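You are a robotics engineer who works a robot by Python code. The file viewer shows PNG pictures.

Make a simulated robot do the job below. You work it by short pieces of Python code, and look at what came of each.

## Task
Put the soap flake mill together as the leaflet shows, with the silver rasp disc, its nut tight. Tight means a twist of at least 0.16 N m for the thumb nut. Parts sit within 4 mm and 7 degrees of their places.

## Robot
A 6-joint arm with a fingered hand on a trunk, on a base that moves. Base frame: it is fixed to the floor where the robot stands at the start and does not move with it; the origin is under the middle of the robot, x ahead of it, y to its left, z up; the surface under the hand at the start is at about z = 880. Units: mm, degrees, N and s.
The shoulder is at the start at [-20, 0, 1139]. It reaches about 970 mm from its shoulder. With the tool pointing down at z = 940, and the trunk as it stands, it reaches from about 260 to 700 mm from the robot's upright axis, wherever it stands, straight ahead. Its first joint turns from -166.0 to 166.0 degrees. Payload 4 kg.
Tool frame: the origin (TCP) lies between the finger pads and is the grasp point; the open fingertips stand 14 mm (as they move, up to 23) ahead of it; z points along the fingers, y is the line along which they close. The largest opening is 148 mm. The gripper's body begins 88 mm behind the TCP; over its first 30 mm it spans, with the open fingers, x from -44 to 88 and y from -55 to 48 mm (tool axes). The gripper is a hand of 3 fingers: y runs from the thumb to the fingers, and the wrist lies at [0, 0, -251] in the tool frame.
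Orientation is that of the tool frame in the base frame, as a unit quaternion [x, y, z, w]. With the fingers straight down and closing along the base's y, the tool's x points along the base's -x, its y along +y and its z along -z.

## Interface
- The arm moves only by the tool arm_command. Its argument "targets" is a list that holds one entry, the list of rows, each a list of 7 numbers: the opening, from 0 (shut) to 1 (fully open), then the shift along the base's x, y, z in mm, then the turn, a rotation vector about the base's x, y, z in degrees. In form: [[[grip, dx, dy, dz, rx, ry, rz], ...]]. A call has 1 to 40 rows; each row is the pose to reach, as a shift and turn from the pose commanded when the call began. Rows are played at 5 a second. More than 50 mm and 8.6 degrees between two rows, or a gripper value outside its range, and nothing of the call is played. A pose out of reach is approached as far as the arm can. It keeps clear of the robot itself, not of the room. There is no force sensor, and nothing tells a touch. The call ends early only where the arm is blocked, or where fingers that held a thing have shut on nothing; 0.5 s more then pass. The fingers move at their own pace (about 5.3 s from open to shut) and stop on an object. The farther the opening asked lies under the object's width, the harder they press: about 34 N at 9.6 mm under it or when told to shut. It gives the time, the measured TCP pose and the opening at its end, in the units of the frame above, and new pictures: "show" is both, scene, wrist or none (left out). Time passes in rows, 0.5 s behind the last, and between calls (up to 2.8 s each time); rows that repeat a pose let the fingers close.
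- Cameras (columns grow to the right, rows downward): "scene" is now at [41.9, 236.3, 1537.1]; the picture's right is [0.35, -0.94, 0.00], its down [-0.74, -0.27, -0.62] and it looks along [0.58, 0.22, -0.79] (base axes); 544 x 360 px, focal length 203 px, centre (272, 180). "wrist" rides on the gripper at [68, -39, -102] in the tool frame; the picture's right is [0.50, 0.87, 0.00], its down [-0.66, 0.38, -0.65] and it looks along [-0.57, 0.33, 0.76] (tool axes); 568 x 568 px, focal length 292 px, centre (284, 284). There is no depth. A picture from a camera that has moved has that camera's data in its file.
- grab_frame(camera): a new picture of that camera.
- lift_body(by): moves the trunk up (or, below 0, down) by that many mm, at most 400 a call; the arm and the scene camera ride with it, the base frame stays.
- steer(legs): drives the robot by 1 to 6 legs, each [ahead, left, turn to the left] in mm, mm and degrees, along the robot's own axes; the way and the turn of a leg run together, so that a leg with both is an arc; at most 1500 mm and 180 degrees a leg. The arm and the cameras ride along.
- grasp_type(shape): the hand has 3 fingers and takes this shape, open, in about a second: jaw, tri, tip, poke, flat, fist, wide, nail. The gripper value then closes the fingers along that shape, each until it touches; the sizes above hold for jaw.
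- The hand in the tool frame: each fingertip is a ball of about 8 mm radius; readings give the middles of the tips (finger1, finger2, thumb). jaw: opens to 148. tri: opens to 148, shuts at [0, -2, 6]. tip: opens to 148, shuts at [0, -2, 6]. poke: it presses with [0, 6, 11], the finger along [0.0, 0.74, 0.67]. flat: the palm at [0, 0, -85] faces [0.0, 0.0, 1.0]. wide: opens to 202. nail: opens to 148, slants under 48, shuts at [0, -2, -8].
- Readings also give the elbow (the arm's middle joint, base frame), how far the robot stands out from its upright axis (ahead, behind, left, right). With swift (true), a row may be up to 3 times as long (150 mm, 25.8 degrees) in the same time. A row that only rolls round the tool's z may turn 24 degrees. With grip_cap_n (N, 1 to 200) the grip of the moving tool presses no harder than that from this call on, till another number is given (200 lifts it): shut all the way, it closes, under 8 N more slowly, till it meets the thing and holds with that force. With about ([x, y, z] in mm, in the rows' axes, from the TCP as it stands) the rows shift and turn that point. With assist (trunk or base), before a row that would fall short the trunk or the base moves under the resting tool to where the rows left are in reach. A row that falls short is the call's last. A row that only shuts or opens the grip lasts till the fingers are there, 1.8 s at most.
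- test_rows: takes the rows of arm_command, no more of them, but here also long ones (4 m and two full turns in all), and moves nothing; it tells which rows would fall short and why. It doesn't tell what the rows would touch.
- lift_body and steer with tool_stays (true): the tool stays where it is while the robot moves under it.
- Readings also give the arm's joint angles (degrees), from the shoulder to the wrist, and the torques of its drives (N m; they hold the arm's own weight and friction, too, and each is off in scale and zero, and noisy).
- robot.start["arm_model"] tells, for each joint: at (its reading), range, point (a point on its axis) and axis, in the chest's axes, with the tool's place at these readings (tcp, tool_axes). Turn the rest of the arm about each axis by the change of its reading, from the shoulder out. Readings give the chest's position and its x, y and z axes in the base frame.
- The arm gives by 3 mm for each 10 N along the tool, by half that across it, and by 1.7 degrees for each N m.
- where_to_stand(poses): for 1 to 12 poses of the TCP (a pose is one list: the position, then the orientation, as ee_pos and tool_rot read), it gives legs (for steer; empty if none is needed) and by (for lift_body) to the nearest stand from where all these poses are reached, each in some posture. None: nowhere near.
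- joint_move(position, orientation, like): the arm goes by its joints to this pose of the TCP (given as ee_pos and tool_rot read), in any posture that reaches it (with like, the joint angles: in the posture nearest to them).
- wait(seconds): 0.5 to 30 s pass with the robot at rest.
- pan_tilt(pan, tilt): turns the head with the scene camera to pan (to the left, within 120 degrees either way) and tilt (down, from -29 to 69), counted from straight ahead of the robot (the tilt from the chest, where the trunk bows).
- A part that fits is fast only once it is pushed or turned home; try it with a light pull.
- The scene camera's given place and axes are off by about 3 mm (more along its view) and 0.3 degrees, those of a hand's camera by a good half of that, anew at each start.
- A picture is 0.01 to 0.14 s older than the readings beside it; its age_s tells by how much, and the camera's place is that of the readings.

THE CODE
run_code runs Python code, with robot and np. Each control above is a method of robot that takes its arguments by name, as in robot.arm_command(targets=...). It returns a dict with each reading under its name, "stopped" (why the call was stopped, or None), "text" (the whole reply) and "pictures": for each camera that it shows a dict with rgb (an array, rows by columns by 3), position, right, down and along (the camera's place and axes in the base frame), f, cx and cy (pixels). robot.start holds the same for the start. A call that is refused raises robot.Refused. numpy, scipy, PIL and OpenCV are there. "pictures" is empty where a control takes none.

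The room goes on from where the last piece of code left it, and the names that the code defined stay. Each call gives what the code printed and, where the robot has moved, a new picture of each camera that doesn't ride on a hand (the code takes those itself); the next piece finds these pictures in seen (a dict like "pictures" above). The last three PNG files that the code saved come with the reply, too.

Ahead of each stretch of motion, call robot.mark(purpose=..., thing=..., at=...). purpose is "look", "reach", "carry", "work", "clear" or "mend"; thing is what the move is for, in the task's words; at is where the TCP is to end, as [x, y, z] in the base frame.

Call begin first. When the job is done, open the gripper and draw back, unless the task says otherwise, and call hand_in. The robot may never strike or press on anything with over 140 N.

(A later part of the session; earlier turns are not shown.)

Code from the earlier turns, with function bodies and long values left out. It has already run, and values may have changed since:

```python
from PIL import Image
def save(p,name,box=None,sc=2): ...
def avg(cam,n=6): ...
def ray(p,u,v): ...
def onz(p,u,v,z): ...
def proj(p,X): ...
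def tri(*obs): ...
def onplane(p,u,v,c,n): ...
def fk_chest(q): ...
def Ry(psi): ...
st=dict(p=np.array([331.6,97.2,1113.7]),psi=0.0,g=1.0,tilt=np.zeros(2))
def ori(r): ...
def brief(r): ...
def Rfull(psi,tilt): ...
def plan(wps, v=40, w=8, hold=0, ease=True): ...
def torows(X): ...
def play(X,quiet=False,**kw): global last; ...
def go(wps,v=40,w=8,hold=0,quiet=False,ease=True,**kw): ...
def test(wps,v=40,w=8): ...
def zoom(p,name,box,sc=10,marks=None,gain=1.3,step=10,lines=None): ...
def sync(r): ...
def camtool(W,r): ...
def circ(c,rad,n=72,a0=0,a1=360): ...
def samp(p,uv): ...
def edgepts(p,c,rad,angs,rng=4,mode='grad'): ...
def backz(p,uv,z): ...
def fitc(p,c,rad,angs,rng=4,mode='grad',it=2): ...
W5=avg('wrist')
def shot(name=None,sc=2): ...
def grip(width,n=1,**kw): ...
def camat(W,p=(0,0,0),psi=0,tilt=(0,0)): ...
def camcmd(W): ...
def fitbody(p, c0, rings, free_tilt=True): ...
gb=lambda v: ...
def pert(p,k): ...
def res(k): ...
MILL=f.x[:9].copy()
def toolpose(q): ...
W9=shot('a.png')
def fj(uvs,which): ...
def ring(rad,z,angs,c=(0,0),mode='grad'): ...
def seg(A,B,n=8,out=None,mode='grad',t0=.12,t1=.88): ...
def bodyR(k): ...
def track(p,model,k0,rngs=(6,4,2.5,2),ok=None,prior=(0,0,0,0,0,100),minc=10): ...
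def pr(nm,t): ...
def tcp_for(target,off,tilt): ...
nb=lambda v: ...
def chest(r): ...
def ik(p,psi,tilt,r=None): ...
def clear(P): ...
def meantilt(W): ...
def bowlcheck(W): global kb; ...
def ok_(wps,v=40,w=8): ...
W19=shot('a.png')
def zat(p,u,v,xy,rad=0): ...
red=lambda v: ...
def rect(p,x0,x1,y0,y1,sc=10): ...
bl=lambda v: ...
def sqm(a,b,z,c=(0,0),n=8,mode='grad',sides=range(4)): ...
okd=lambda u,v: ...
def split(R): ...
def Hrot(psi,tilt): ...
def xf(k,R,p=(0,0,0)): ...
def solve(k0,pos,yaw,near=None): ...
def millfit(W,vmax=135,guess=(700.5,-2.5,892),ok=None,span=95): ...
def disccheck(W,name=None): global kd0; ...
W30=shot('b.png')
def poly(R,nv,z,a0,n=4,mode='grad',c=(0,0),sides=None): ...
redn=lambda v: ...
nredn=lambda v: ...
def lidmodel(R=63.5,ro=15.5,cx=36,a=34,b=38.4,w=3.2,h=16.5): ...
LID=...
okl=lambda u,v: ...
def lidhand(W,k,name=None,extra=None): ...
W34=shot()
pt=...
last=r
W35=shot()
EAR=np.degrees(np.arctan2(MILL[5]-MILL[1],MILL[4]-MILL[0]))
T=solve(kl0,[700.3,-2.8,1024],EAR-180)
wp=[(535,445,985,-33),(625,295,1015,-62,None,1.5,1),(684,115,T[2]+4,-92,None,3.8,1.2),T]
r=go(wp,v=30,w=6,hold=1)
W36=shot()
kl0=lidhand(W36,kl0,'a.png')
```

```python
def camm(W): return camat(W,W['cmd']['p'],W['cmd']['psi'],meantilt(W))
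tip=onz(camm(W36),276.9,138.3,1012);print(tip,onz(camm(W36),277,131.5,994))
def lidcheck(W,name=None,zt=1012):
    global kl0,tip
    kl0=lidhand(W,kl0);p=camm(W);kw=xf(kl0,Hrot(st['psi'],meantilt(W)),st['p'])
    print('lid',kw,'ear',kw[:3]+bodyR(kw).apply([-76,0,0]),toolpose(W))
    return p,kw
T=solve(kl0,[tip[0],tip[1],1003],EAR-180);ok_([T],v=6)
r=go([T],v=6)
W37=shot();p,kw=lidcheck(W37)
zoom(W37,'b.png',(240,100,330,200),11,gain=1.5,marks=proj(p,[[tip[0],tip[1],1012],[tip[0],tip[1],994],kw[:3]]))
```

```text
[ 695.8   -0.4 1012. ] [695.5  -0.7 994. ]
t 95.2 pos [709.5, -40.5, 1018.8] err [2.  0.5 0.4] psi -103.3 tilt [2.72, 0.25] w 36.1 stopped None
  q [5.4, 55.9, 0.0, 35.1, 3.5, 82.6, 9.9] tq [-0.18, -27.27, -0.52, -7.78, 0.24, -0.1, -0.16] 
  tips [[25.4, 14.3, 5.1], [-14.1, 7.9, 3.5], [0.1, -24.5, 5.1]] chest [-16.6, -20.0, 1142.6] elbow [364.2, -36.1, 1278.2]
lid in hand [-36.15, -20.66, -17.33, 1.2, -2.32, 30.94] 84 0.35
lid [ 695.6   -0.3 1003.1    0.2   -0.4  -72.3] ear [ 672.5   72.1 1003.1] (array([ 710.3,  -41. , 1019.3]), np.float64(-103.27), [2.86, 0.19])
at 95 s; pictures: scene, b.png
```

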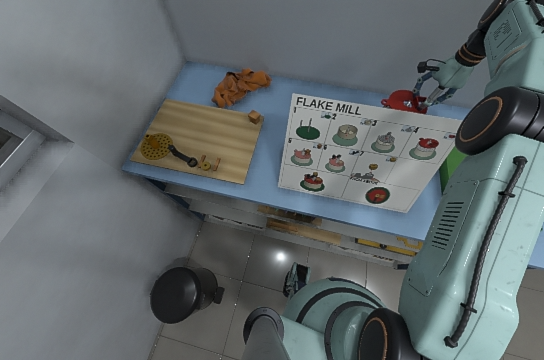

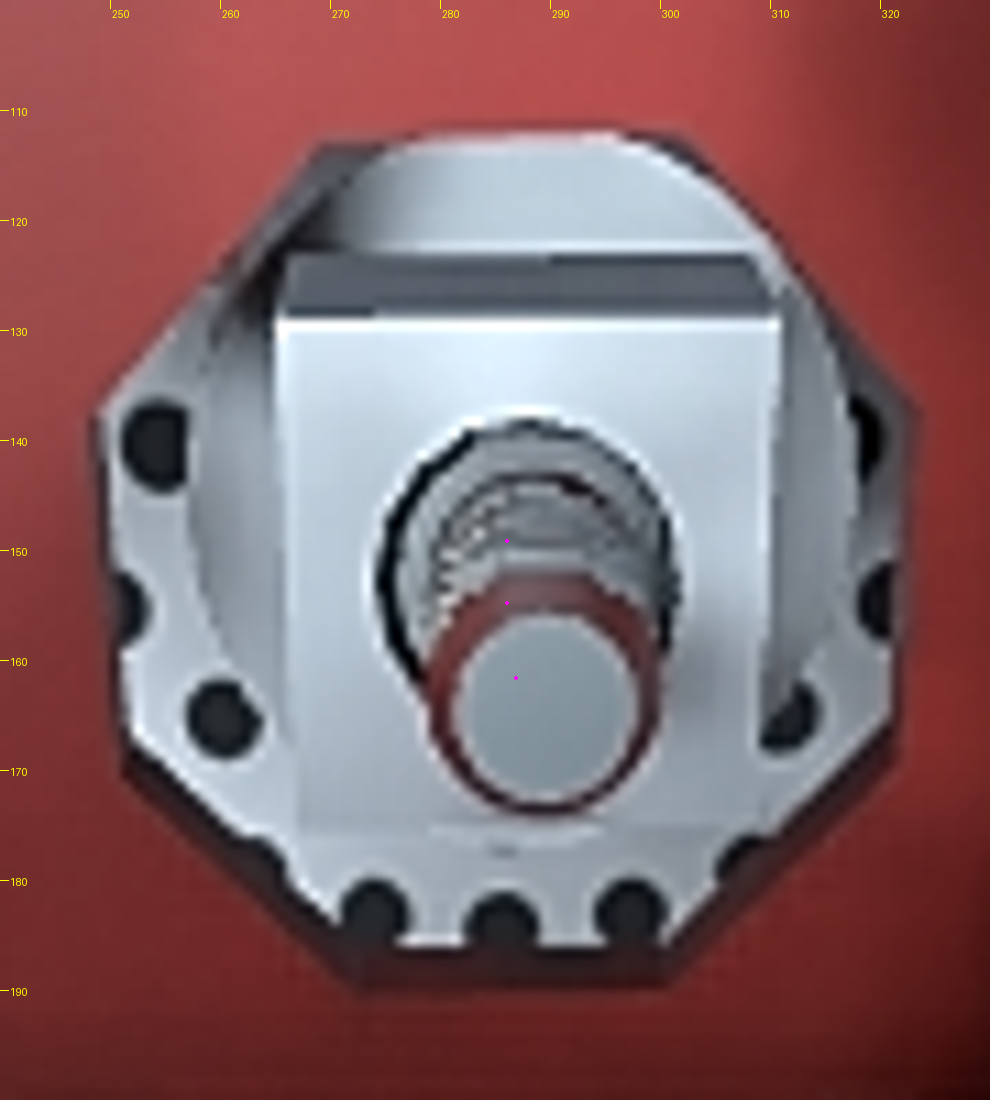

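```python
a=onz(p,289.5,164.2,1012);b=onz(p,288.1,152.3,994);print(a,b)
hub=(a+b)/2
r=go([solve(kl0,[hub[0],hub[1],999],EAR-180),solve(kl0,[hub[0],hub[1],989],EAR-180)],v=5,ease=False)
W38=shot();p,kw=lidcheck(W38)
zoom(W38,'b.png',(240,100,330,200),11,gain=1.5,marks=np.vstack([proj(p,[[*hub[:2],1012],[*hub[:2],994]]),proj(p,circ([*hub[:2],982],13.5,36))]))
```

```text
[ 697.    -0.9 1012. ] [696.9  -1.3 994. ]
t 96.3 pos [711.9, -41.0, 1005.2] err [3.2 0.8 0.8] psi -103.8 tilt [2.69, 0.65] w 36.1 stopped None
  q [5.4, 57.5, 0.0, 34.4, 3.2, 82.2, 10.4] tq [0.06, -28.59, -0.5, -7.68, 0.21, -0.13, -0.13] 
  tips [[25.4, 14.3, 5.1], [-14.1, 7.9, 3.5], [0.1, -24.5, 5.1]] chest [-16.6, -20.0, 1142.6] elbow [367.8, -34.9, 1267.9]
lid in hand [-35.97, -20.69, -17.28, 1.3, -1.91, 31.24] 83 0.28
lid [696.9  -1.3 989.1   0.5  -0.1 -72.4] ear [673.9  71.2 989.6] (array([ 713. ,  -42.2, 1003.8]), np.float64(-103.74), [2.61, 0.71])
at 96 s; pictures: scene, b.png
```

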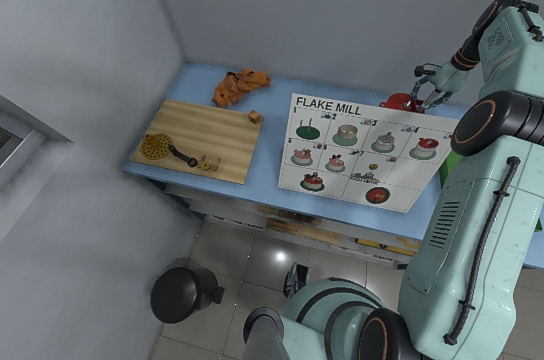

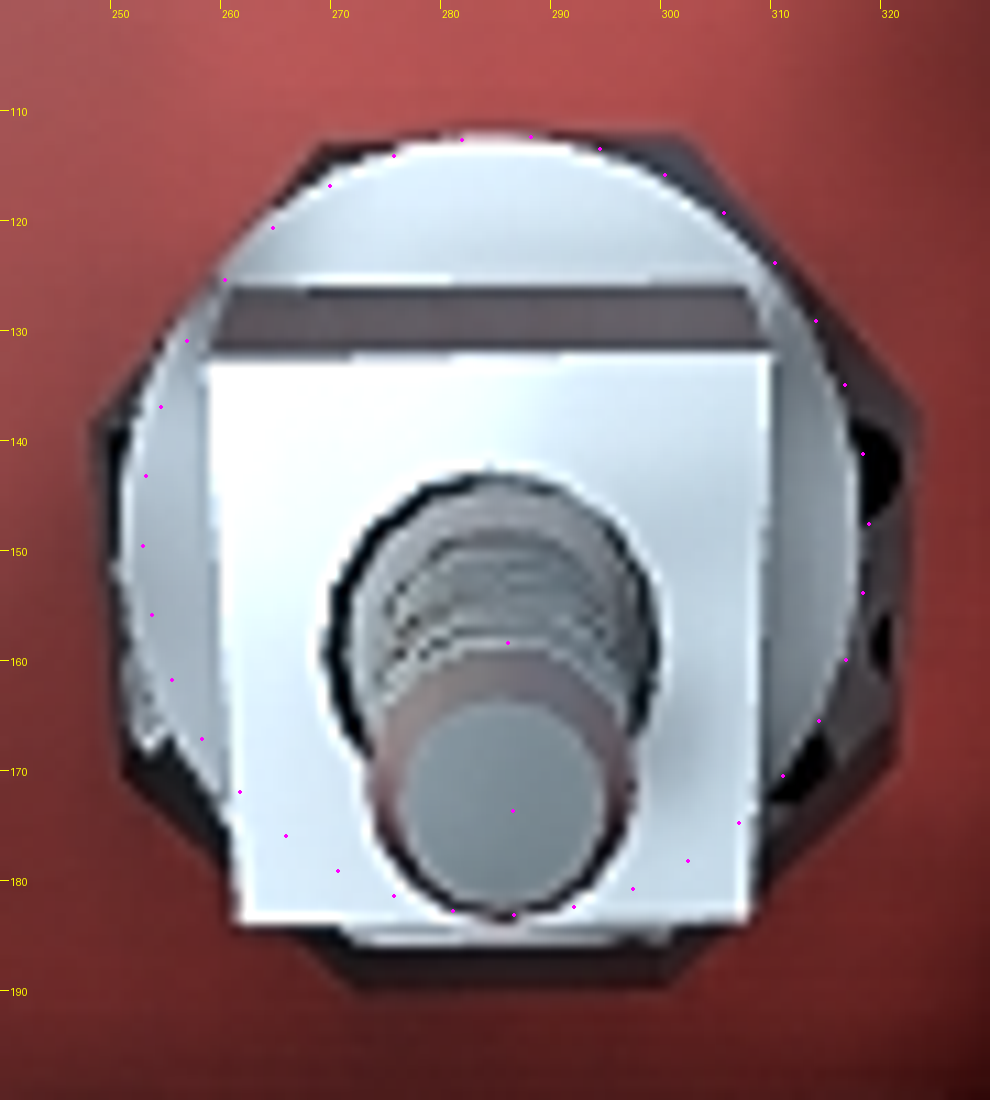

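```python
hub=np.array([696.3,-1.5])
r=go([solve(kl0,[*hub,987],EAR-180),solve(kl0,[*hub,977],EAR-180)],v=4,ease=False)
W39=shot();p,kw=lidcheck(W39)
zoom(W39,'b.png',(230,100,340,230),8,gain=1.5,marks=proj(p,[[*hub[:2],1012],[*hub[:2],994]]))
```

```text
t 97.4 pos [710.1, -41.5, 992.2] err [ 2.1  0.5 -0.4] psi -103.8 tilt [2.19, 0.55] w 36.0 stopped None
  q [5.2, 57.1, 0.0, 37.1, 2.7, 79.7, 10.5] tq [-0.06, -28.42, -0.41, -7.72, 0.16, -0.13, -0.14] 
  tips [[25.4, 14.3, 5.1], [-14.1, 7.9, 3.5], [0.1, -24.5, 5.1]] chest [-16.7, -20.0, 1142.6] elbow [364.0, -36.7, 1271.5]
lid in hand [-36.04, -20.52, -17.35, 0.92, -2.29, 30.74] 73 0.25
lid [696.5  -1.5 976.9  -0.3   0.3 -73.2] ear [674.5  71.3 976.6] (array([711.7, -41.9, 992.2]), np.float64(-103.75), [2.09, 0.49])
at 97 s; pictures: scene, b.png
```

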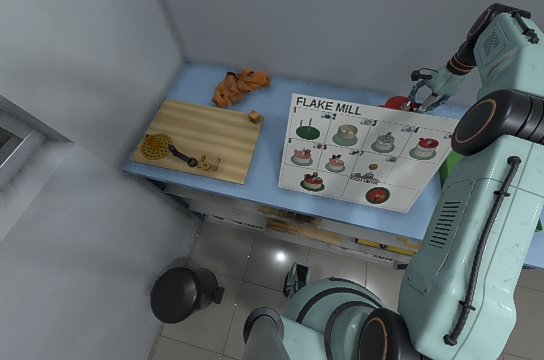

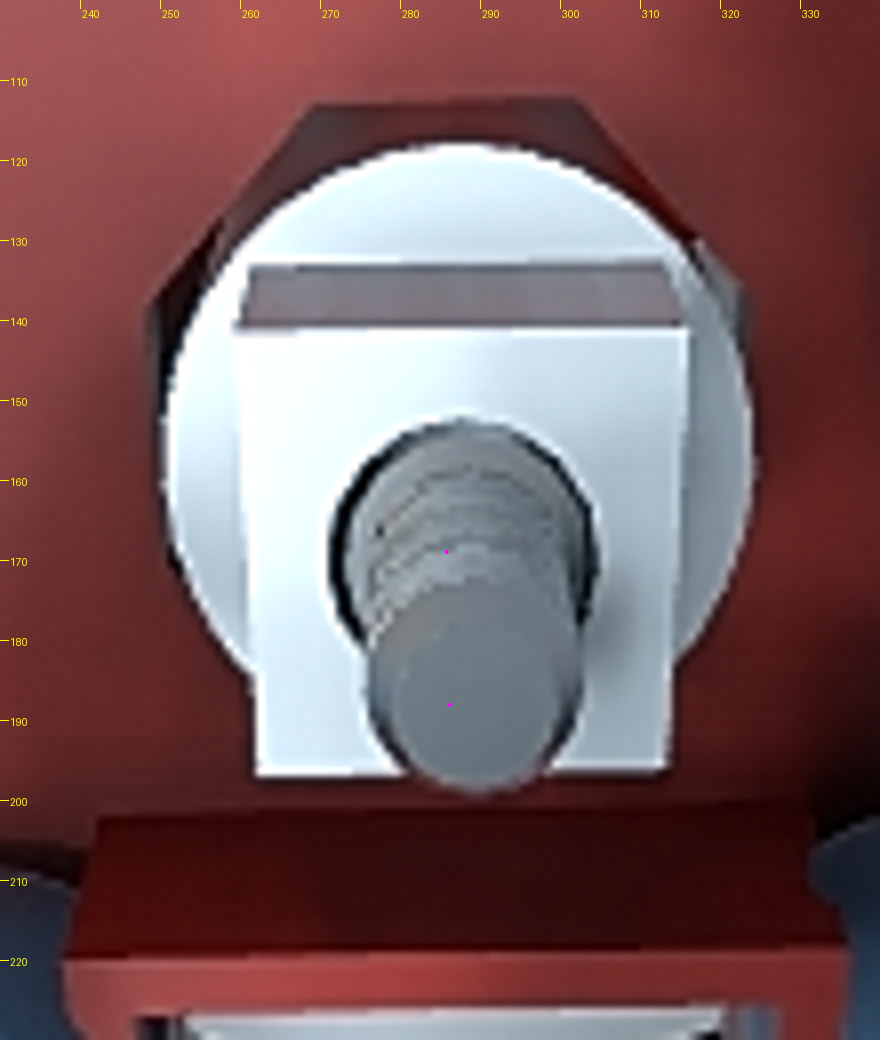

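```python
klm=np.array([-36.08,-20.6,-17.3,1.08,-2.25,30.87]);hub=np.array([696.8,-1.4])
r=go([solve(klm,[*hub,954],EAR-180)],v=5)
W40=shot();p,kw=lidcheck(W40);lidhand(W40,kl0,'a.png')
```

```text
t 99.1 pos [710.3, -42.8, 969.5] err [ 1.8 -0.8  0. ] psi -103.8 tilt [2.19, 0.55] w 36.2 stopped None
  q [5.2, 58.0, 0.0, 39.1, 2.8, 76.9, 10.4] tq [-0.04, -27.37, -0.57, -7.65, 0.12, -0.18, -0.12] 
  tips [[25.4, 14.3, 5.1], [-15.6, 7.8, 4.0], [0.1, -24.5, 5.1]] chest [-16.7, -20.0, 1142.6] elbow [366.1, -34.9, 1263.6]
lid in hand [-35.91, -20.49, -17.09, 0.59, -1.51, 30.44] 59 0.25
lid [696.9  -1.6 954.1   0.7   0.3 -73.1] ear [674.8  71.1 955. ] (array([711.5, -43.1, 971. ]), np.float64(-103.7), [2.19, 0.5])
lid in hand [-35.9, -20.5, -17.1, 0.64, -1.46, 30.5] 59 0.25
at 99 s; pictures: scene, a.png
```

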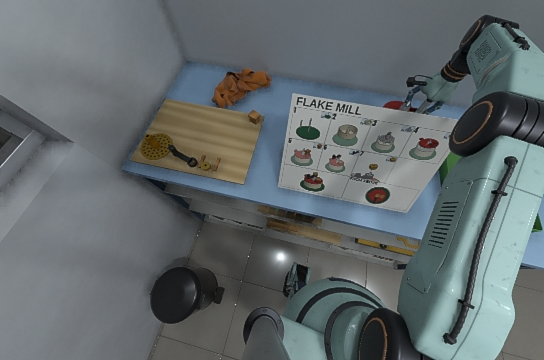

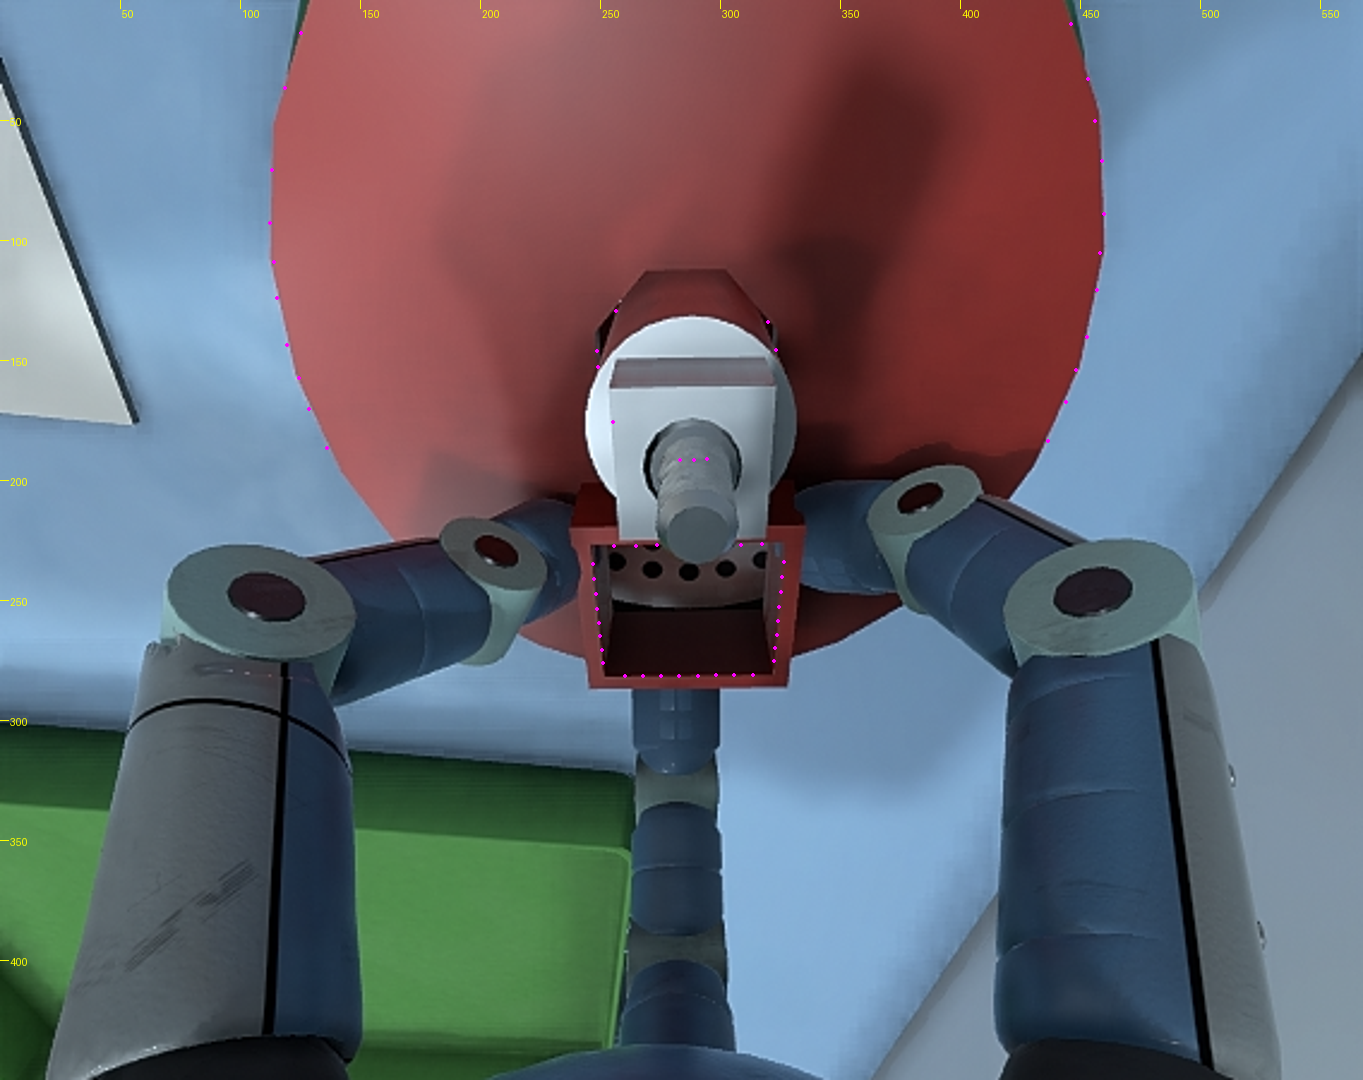

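```python
r=go([solve(klm,[*hub,944.3],EAR-180)],v=4,ease=False)
W41=shot();p,kw=lidcheck(W41)
robot.mark(purpose='clear',thing='red lid',at=[690,45,1048])
r=grip(62,1)
r=go([(707,-42,1000,-103.8,62,0,0),(704,-30,1040,-103.8),(690,45,1048,-100)],v=25)
W42=shot('a.png');print(toolpose(W42))
t=track(W42,LID,[701,-2.7,946,0,0,-72.7],prior=(0,)*6,ok=okl);pr('lid',t)
```

```text
t 100.2 pos [710.4, -42.5, 962.7] err [ 1.9 -0.5  2.9] psi -103.8 tilt [2.19, 0.55] w 36.2 stopped None
  q [5.3, 58.7, 0.0, 38.8, 2.8, 76.4, 10.3] tq [1.37, -22.72, -0.56, -5.42, -0.58, -0.43, -0.12] 
  tips [[25.4, 14.3, 5.1], [-13.4, 8.3, 4.7], [0.1, -24.5, 5.1]] chest [-15.6, -19.2, 1144.2] elbow [369.5, -35.0, 1262.5]
lid in hand [-35.8, -20.72, -17.06, 0.53, -1.1, 30.87] 56 0.27
lid [696.6  -1.7 944.4   1.    0.2 -72.7] ear [674.   70.8 945.8] (array([713.1, -43.6, 964.7]), np.float64(-103.79), [2.08, 0.4])
t 102.1 pos [710.8, -42.9, 961.9] err [ 2.3 -0.9  2.1] psi -103.6 tilt [2.69, 0.66] w 44.9 stopped None
  q [5.5, 58.9, 0.0, 38.5, 3.3, 76.6, 9.8] tq [0.35, -24.02, -0.43, -5.81, -0.26, -0.46, -0.03] 
  tips [[22.6, 15.2, 3.0], [-15.4, 9.2, 1.1], [-0.3, -27.8, 4.4]] chest [-15.7, -19.4, 1144.1] elbow [372.0, -34.6, 1258.8]
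t 104.2 pos [691.1, 45.8, 1049.2] err [1.1 0.8 1.2] psi -100.0 tilt [0.31, -0.19] w 60.8 stopped None
  q [-3.0, 49.7, 0.0, 42.5, -0.1, 81.0, 15.5] tq [0.02, -26.56, -0.64, -7.77, 0.16, -0.03, -0.15] 
  tips [[33.8, 19.8, 5.6], [-33.7, 20.5, 5.8], [-0.6, -38.8, 5.9]] chest [-16.6, -20.5, 1143.5] elbow [345.6, 11.2, 1314.2]
(array([ 693.4,   45.1, 1050.2]), np.float64(-100.06), [0.24, -0.09])
lid [699.1, -1.17, 947.45, -2.05, 1.07, -75.33] 55 0.18
at 104 s; pictures: scene, a.png
```

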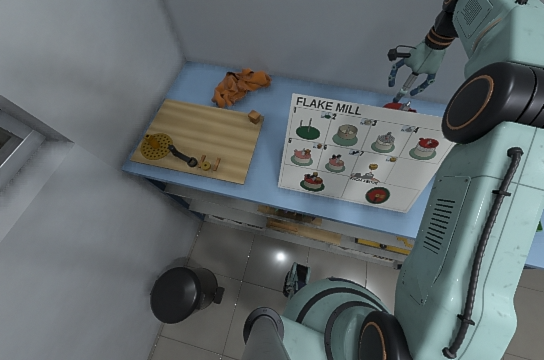

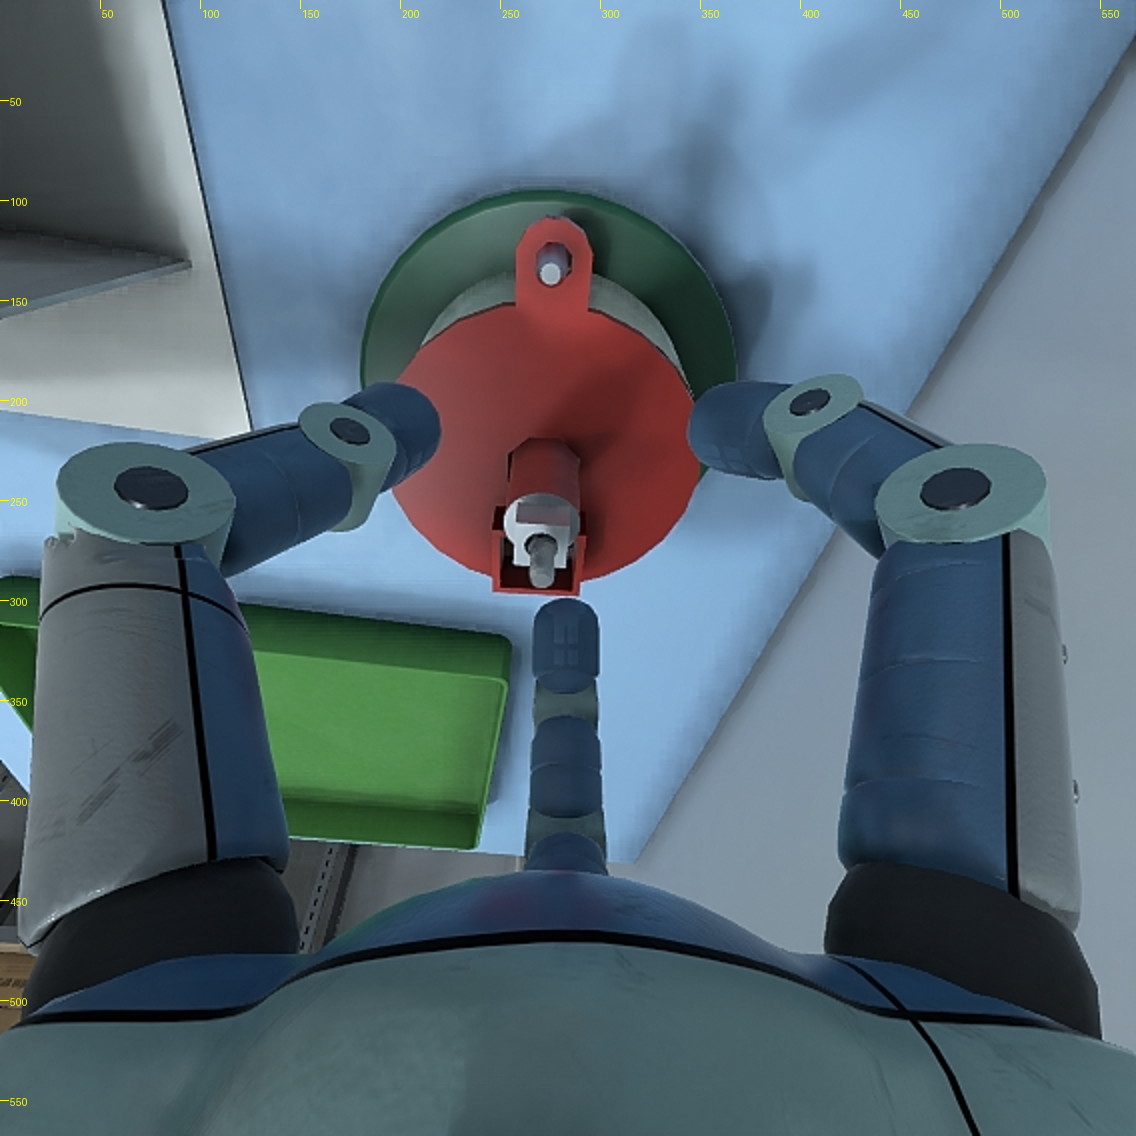

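```python
LID2=poly(63.9,24,0,7.5,3,redn,sides=[1,2,3,4,7,8,9,10,12,13,14,15,18,19,20,21])+seg([-65,-12.1,0],[-76,-12.1,0],6,out=[0,-1,0],mode=redn)+seg([-65,12.1,0],[-76,12.1,0],6,out=[0,1,0],mode=redn)+ring(12.1,0,np.r_[110:251:10],(-76,0),redn)+sqm(34,38.4,16.5,(36,0),mode=redn,sides=[0])
okk=lambda u,v:v<190 or v>246
t=track(W42,LID2,[701,-2.7,947,0,0,-72.7],prior=(0,)*6,ok=okk);pr('lid',t);klid=t[0]
tb=track(W42,ring(87.15,0,np.r_[20:195:2.5],mode=nb),[701,-2.7,892,0,0,0],prior=(0,0,0,100,100,100),ok=lambda u,v:v<190);pr('base',tb)
zoom(W42,'b.png',(170,85,380,310),5,marks=np.vstack([t[3],tb[3]]))
robot.mark(purpose='reach',thing='wooden pusher',at=[512,486,927])
wp=[(625,295,1045,-100.6,62),(545,440,1010),(511,486,962)];ok_(wp+[(511,486,926)])
r=go(wp)
W43=shot('a.png');print(toolpose(W43))
```

```text
lid [698.85, -0.33, 949.13, 0.57, 0.65, -74.32] 77 0.38
base [699.88, -0.16, 891.08, -0.0, 0.0, 0.0] 64 0.15
t 107.3 pos [514.1, 484.7, 958.9] err [ 3.1 -1.3 -3.1] psi -100.6 tilt [0.15, -0.18] w 61.3 stopped None
  q [-43.4, 63.7, 0.0, 32.7, -4.7, 78.5, 57.2] tq [-2.33, -28.1, -0.56, -7.58, 0.21, -0.2, -0.17] 
  tips [[33.8, 19.8, 5.6], [-33.7, 20.5, 5.8], [-0.6, -38.8, 5.9]] chest [-16.6, -20.5, 1143.5] elbow [273.9, 234.5, 1240.8]
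(array([514.9, 484.8, 960.9]), np.float64(-100.58), [0.18, -0.14])
at 107 s; pictures: scene, b.png, a.png
```

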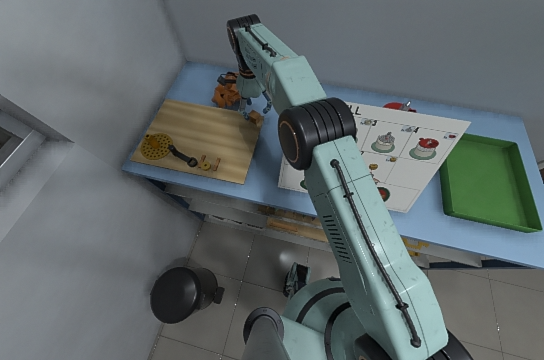

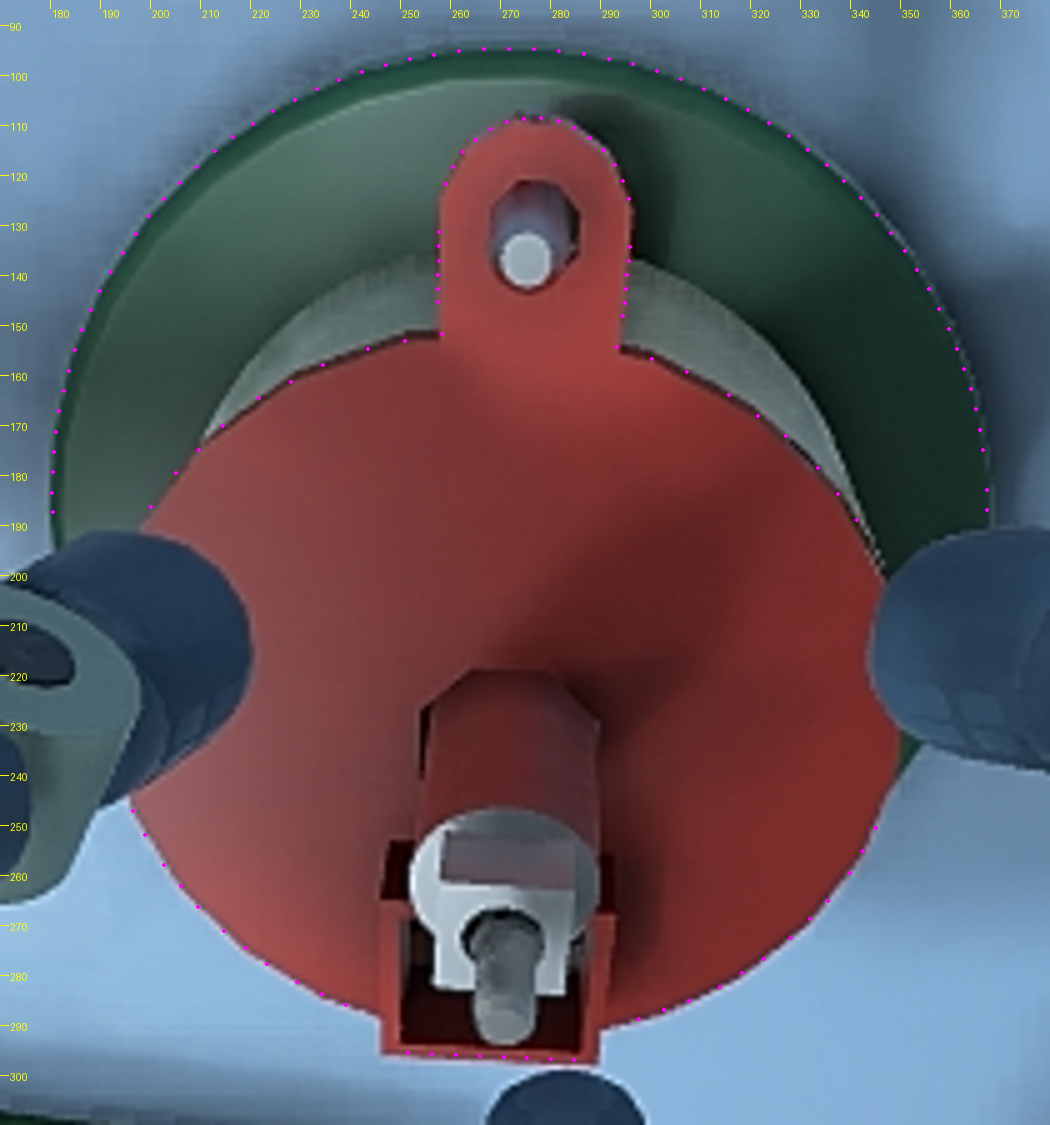

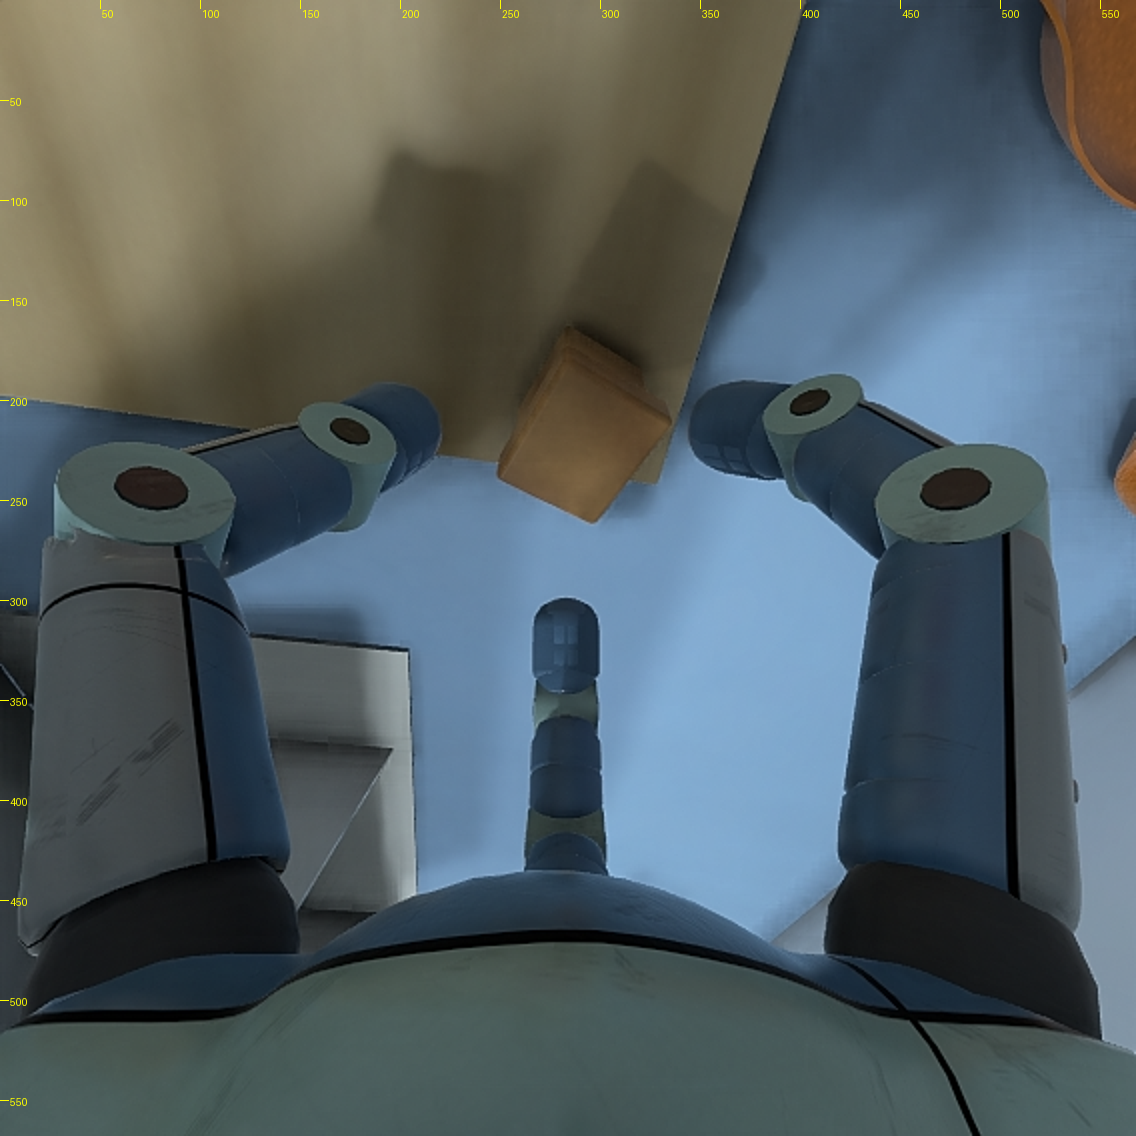

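```python
A=onz(W9,485,187.3,890.6);B=onz(W9,513,170.7,890.6);B2=onz(W5,170.7,239.5,890.6);C=onz(W5,197.2,261,890.6)
print(A,B,B2,C,np.linalg.norm(A-B),np.linalg.norm(C-B2),(A+C)/2)
print(tri((W5,160,253.3),(W9,533,176.8)))
def boxedges(a,b,z0,z1,cam,k,n=8,parts='tbv'):
    # silhouette edges of a box for the camera, in the body frame
    cb=bodyR(k).inv().apply(cam['position']-k[:3]);out=[]
    P=[np.array([sx*a/2,sy*b/2]) for sx,sy in ((1,-1),(1,1),(-1,1),(-1,-1))];N=[np.array(x,float) for x in ((1,0),(0,1),(-1,0),(0,-1))]
    vis=[(cb[:2]-P[i])@N[i]>0 for i in range(4)]
    for i in range(4):
        j=(i+1)%4
        if vis[i] and 'b' in parts: out+=seg([*P[i],z0],[*P[j],z0],n,out=[*N[i],0])
        if not vis[i] and 't' in parts: out+=seg([*P[i],z1],[*P[j],z1],n,out=[*N[i],0])
        if vis[i]!=vis[j] and 'v' in parts: out+=seg([*P[j],z0],[*P[j],z1],max(3,n//2),out=[*(N[i]+N[j]),0])
    return out,vis
def pmodel(cam,k,D):
    k=np.array(k,float);ab,bb,ah,bh,H,hh=D
    m=boxedges(ah,bh,H-hh,H,cam,k,10,'tv')[0];body=boxedges(ab,bb,0,H-hh,cam,k,10,'bv')[0]
    cb=bodyR(k).inv().apply(cam['position']-k[:3])
    for e in body:
        hid=False
        for z in np.linspace(H-hh,H,5):
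            X=e[0]+(cb-e[0])*(z-e[0][2])/(cb[2]-e[0][2])
            if abs(X[0])<ah/2+.8 and abs(X[1])<bh/2+.8: hid=True
        if not hid: m.append(e)
    return m
orn=lambda v:300*(v[:,0]-v[:,1])/(v[:,0]+v[:,1]+20)
PD=[26,30.3,31,36.6,36.4,10]
ims=[]
for nm,p in (('W5',W5),('W9',W9),('W19',W19),('W30',W30),('W43',W43),('W43c',camm(W43))):
    k=[516.8,485.1,890.6,0,0,-10.6] if nm!='W43c' else [513,486.3,891.6,0,0,-10.6]
    t=track(p,pmodel(p,k,PD),k,prior=(0,0,1,100,100,0));pr(nm,t)
    u,v=proj(p,t[0][:3]+[0,0,18]).astype(int);zoom(p,'t.png',(u-55,v-55,u+55,v+55),5,marks=t[3],gain=1.7);ims.append(np.array(Image.open('t.png')))
Image.fromarray(np.vstack([np.hstack(ims[:3]),np.hstack(ims[3:])])).save('a.png')
import os;os.remove('t.png')
```

```text
[526.3 468.3 890.6] [501.2 472.7 890.6] [501.2 472.8 890.6] [507.  502.4 890.6] 25.472453941347904 30.204921115170823 [516.7 485.3 890.6]
(array([498.3, 470.4, 916.9]), [0.3, 0.3])
W5 [516.36, 485.26, 891.32, -0.0, 0.0, -11.72] 53 0.19
W9 [516.73, 484.76, 891.14, -0.0, -0.0, -10.78] 55 0.2
W19 [516.83, 486.18, 891.27, -0.0, 0.0, -10.08] 55 0.32
W30 [517.37, 486.0, 891.12, 0.0, 0.0, -11.06] 45 0.35
W43 [517.04, 487.72, 892.32, 0.0, 0.0, -11.53] 49 0.39
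W43c [513.13, 488.83, 893.34, 0.0, 0.0, -11.57] 49 0.38
at 107 s; pictures: a.png
```

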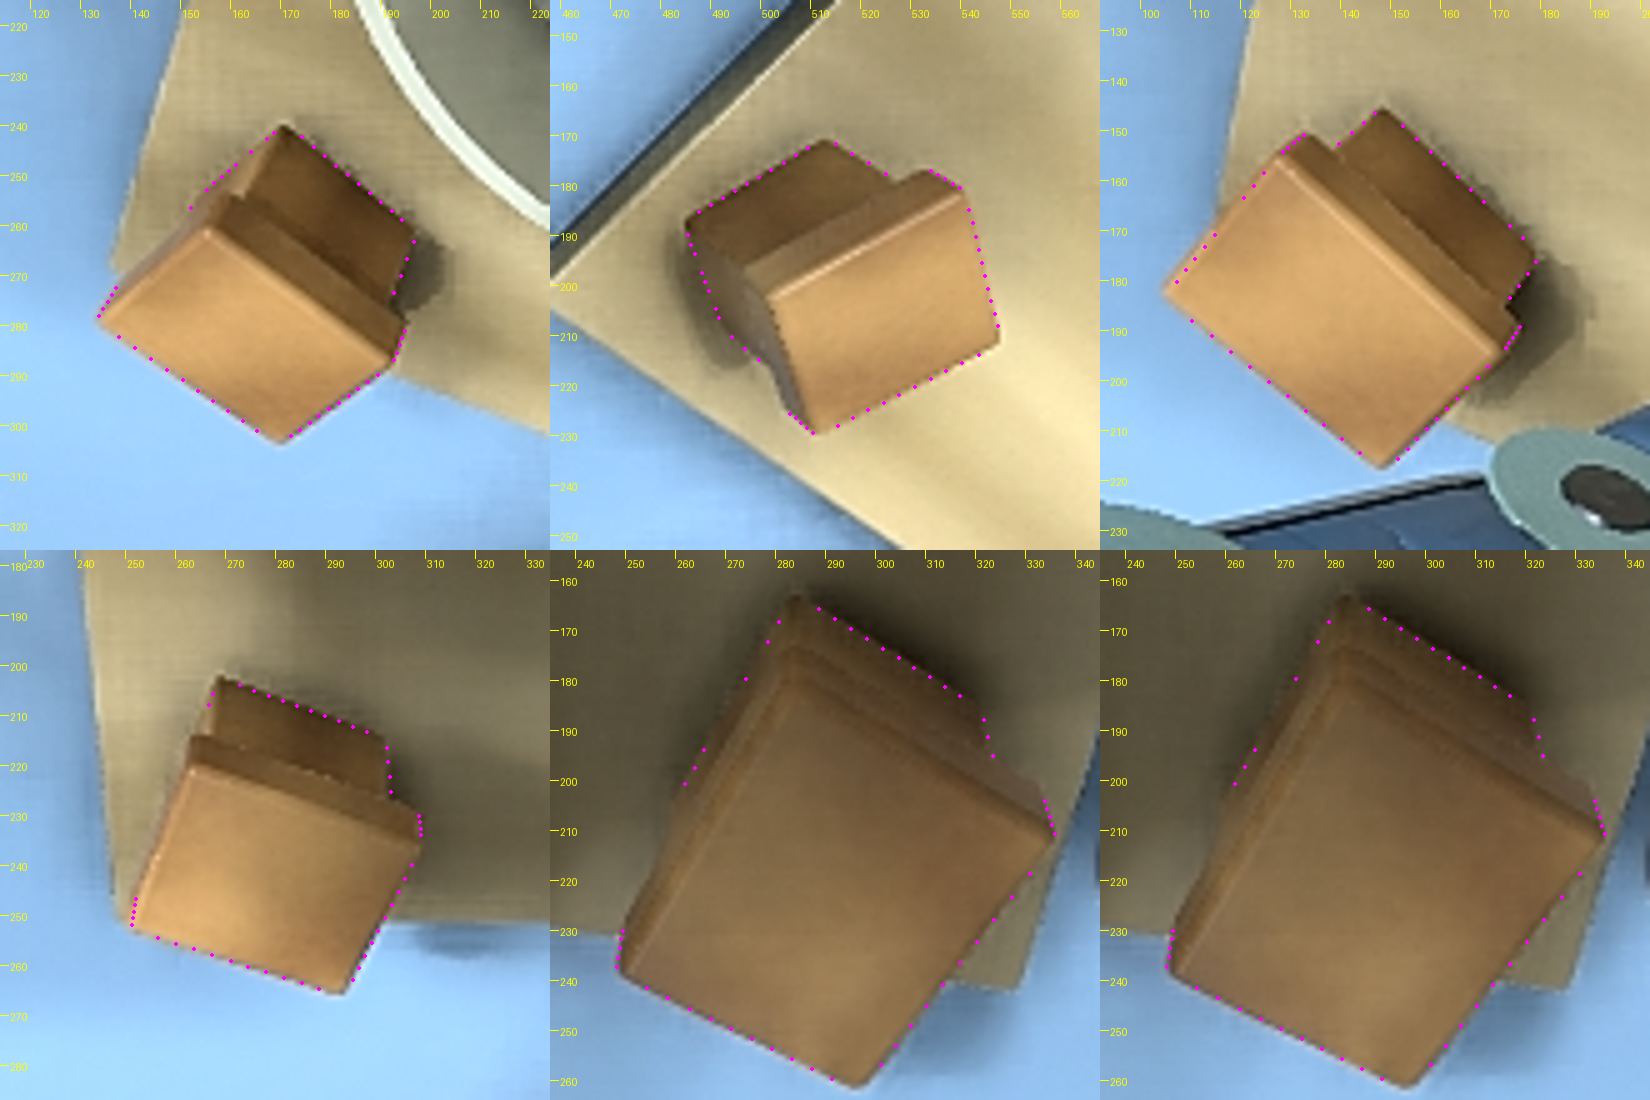

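```python
PD=[25.8,30.2,31,36.6,36.2,10]
r=go([(509.8,488.6,945,-101,58),(509.8,488.6,929.5,-101,54)],v=10)
r=grip(0,2)
W44=shot()
if 20<r['grip_width']<42:
    robot.mark(purpose='carry',thing='wooden pusher',at=[712,-41,973])
    wp=[(509,486,960,-101),(530,450,1005,-88)];ok_(wp,v=18)
    r=go(wp,v=18)
    W45=shot();zoom(W45,'b.png',(200,160,380,340),7,gain=1.7)
zoom(W44,'a.png',(200,160,380,340),7,gain=1.7)
```

```text
t 108.5 pos [511.6, 488.2, 926.6] err [ 1.8 -0.4 -2.9] psi -101.1 tilt [0.16, -0.02] w 54.3 stopped None
  q [-43.5, 65.7, 0.0, 33.9, -4.7, 75.3, 58.0] tq [-2.57, -28.6, -0.61, -7.55, 0.1, -0.19, -0.13] 
  tips [[29.9, 17.2, 6.1], [-30.6, 17.4, 5.6], [-0.4, -34.3, 5.9]] chest [-16.6, -20.5, 1143.5] elbow [274.8, 238.3, 1226.8]
STOPPED time_s: 110.7
ee_pos: [511.5, 488.1, 927.0]
tool_rot: [0.772, 0.635, 0.001, -0.001]
grip_width: 3.8
shape: jaw
fingertips: [[7.4, -2.3, -0.1], [-6.7, -4.1, -0.4], [0.8, 9.9, -6.9]]
joint angles: [-43.5, 65.6, 0.0, 34.0, -4.7, 75.3, 58.0]
joint torques: [-2.61, -28.47, -0.46, -7.49, 0.14, -0.1, -0.14]
elbow: [274.8, 238.3, 1226.8]
joints allow a turn about the tool's z of: [110.0, -230.0]
trunk travel left (down, up): [-288.0, 29.0]
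robot x, y, heading: [39.6, -19.4, 2.7]
stands out: [554.0, 267.0, 588.0, 260.0]
chest position: [-16.6, -20.5, 1143.5]
chest axes: [[0.9922, 0.0427, -0.117], [-0.043, 0.9991, 0.0], [0.1169, 0.005, 0.9931]]
head pan, tilt: [20.5, 66.0]
stopped in row 2: the held thing left the tool; the commanded pose is now the measured one
Traceback (most recent call last):
  File "code61", line 4, in <module>
    r=grip(0,2)
  File "code20", line 3, in grip
    x=np.r_[st['p'],st['psi'],width/148,st['tilt']]; return play(np.array([x]*n),**kw)
                                                            ~~~~^^^^^^^^^^^^^^^^^^^^^^
  File "code9", line 50, in play
    print('STOPPED',r['text']); raise RuntimeError('stopped')
                                ^^^^^^^^^^^^^^^^^^^^^^^^^^^^^
RuntimeError: stopped
at 111 s; pictures: scene
```

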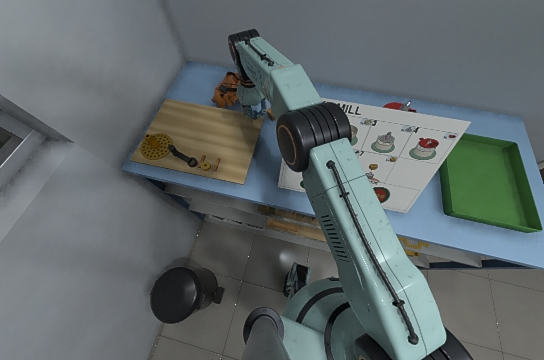

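```python
sync(last)
W44=shot('a.png');S7=avg('scene');zoom(S7,'b.png',(200,60,330,170),9)
```

```text
at 111 s; pictures: a.png, b.png
```

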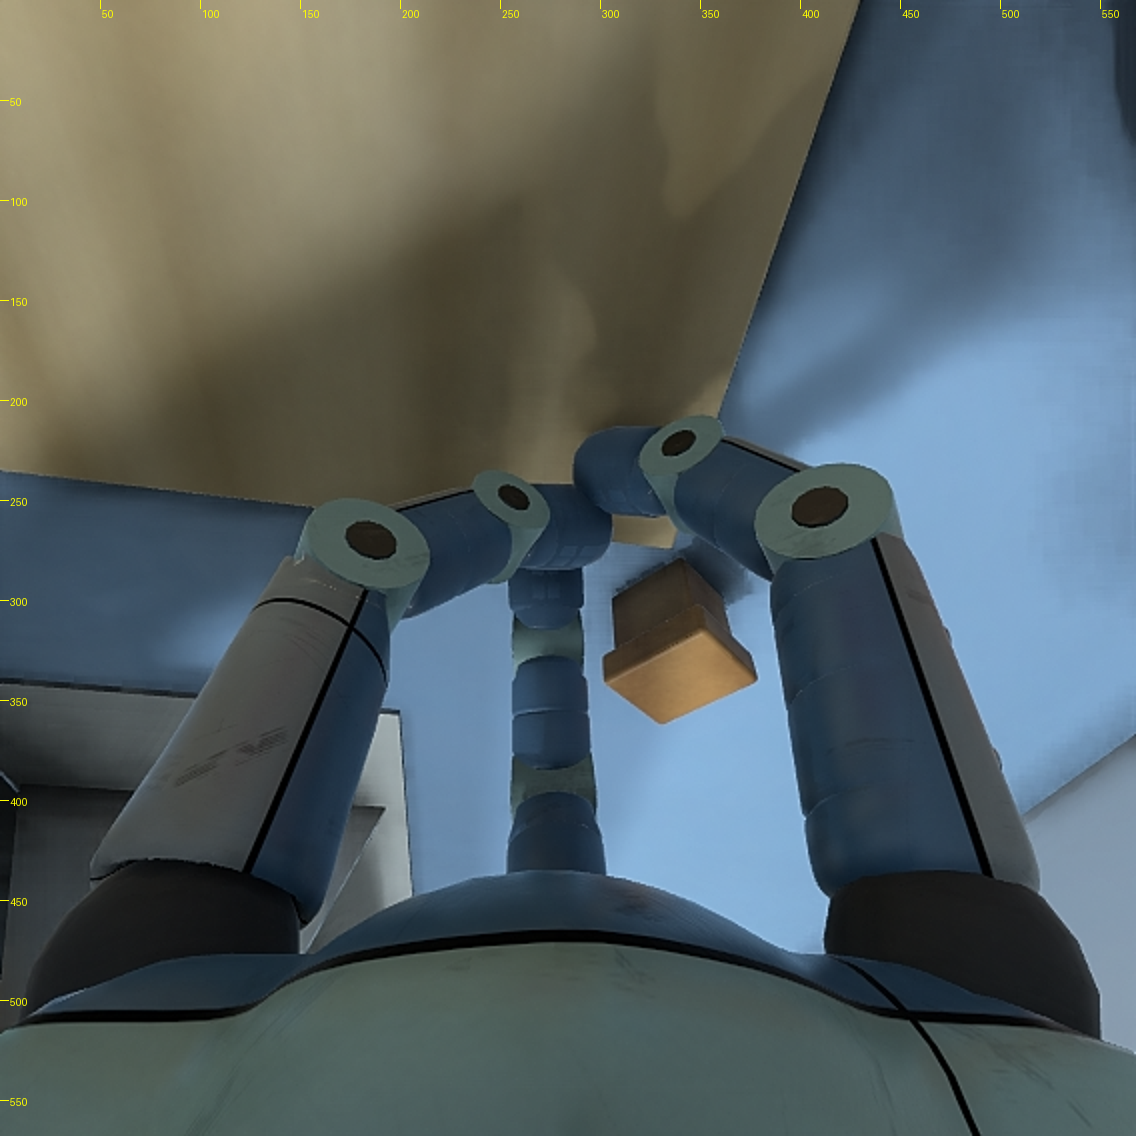

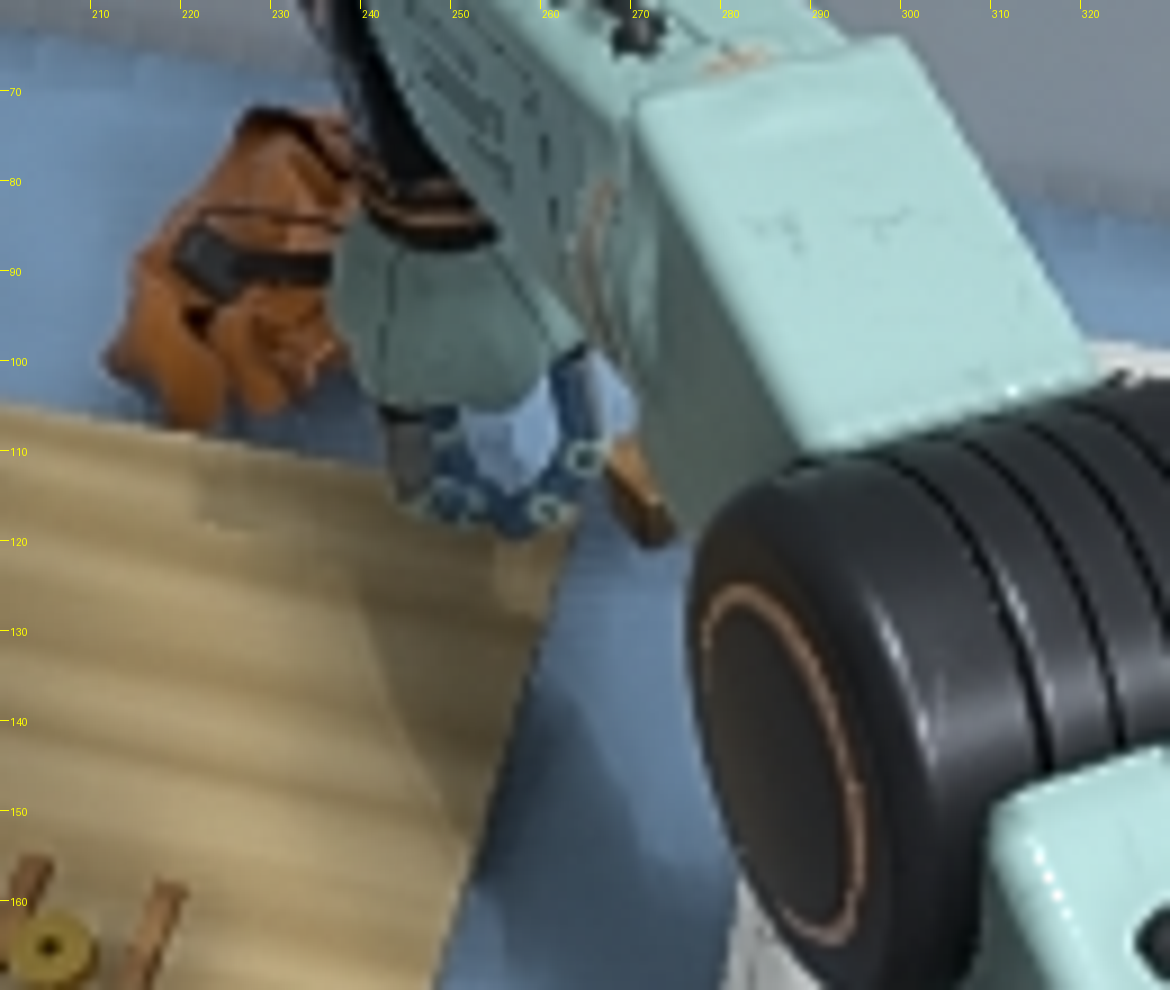

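```python
q=backz(W44,[(302,339),(351,314),(379,340),(331,362)],916.2);d=np.roll(q,-1,0)-q;print(q.mean(0),np.linalg.norm(d,axis=1),np.degrees(np.arctan2(d[:,1],d[:,0])))
yaw=np.degrees(np.arctan2(d[1,1],d[1,0]))
k=[*q.mean(0)[:2],880,0,0,yaw];t=track(W44,pmodel(W44,k,PD),k,prior=(0,0,1,100,100,0));pr('pusher',t);kp=t[0]
zoom(W44,'a.png',(280,260,400,380),8,marks=t[3]);print(toolpose(W44),st)
for tl_ in ((0,0),(1.5,-2)):
    X=np.array([[kp[0]+1,kp[1]-4,950,yaw-30,0.4,*tl_],[kp[0]+1,kp[1]-4,916,yaw-30,0.4,*tl_]]);print(robot.test_rows(targets=[torows(X)])['text'])
```

```text
[567.8 436.1 916.2] [34.9 31.4 35.9 31.9] [  58.5  -29.3 -120.7  148.9]
pusher [567.72, 436.5, 880.77, 0.0, -0.0, -30.56] 55 0.17
(array([513.8, 487.6, 928.2]), np.float64(-101.03), [0.19, -0.2]) {'p': array([511.5, 488.1, 927. ]), 'psi': -101.12275042660542, 'g': 0.0, 'tilt': array([ 0.2, -0. ])}
every row is in reach
fingertips at the last pose, as now bent (base frame): [[566.0, 447.0, 912.0], [578.0, 423.0, 912.0], [569.0, 432.0, 916.0]]
every row is in reach
fingertips at the last pose, as now bent (base frame): [[566.0, 447.0, 912.0], [578.0, 423.0, 912.0], [569.0, 432.0, 916.0]]
at 111 s; pictures: scene, a.png
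```

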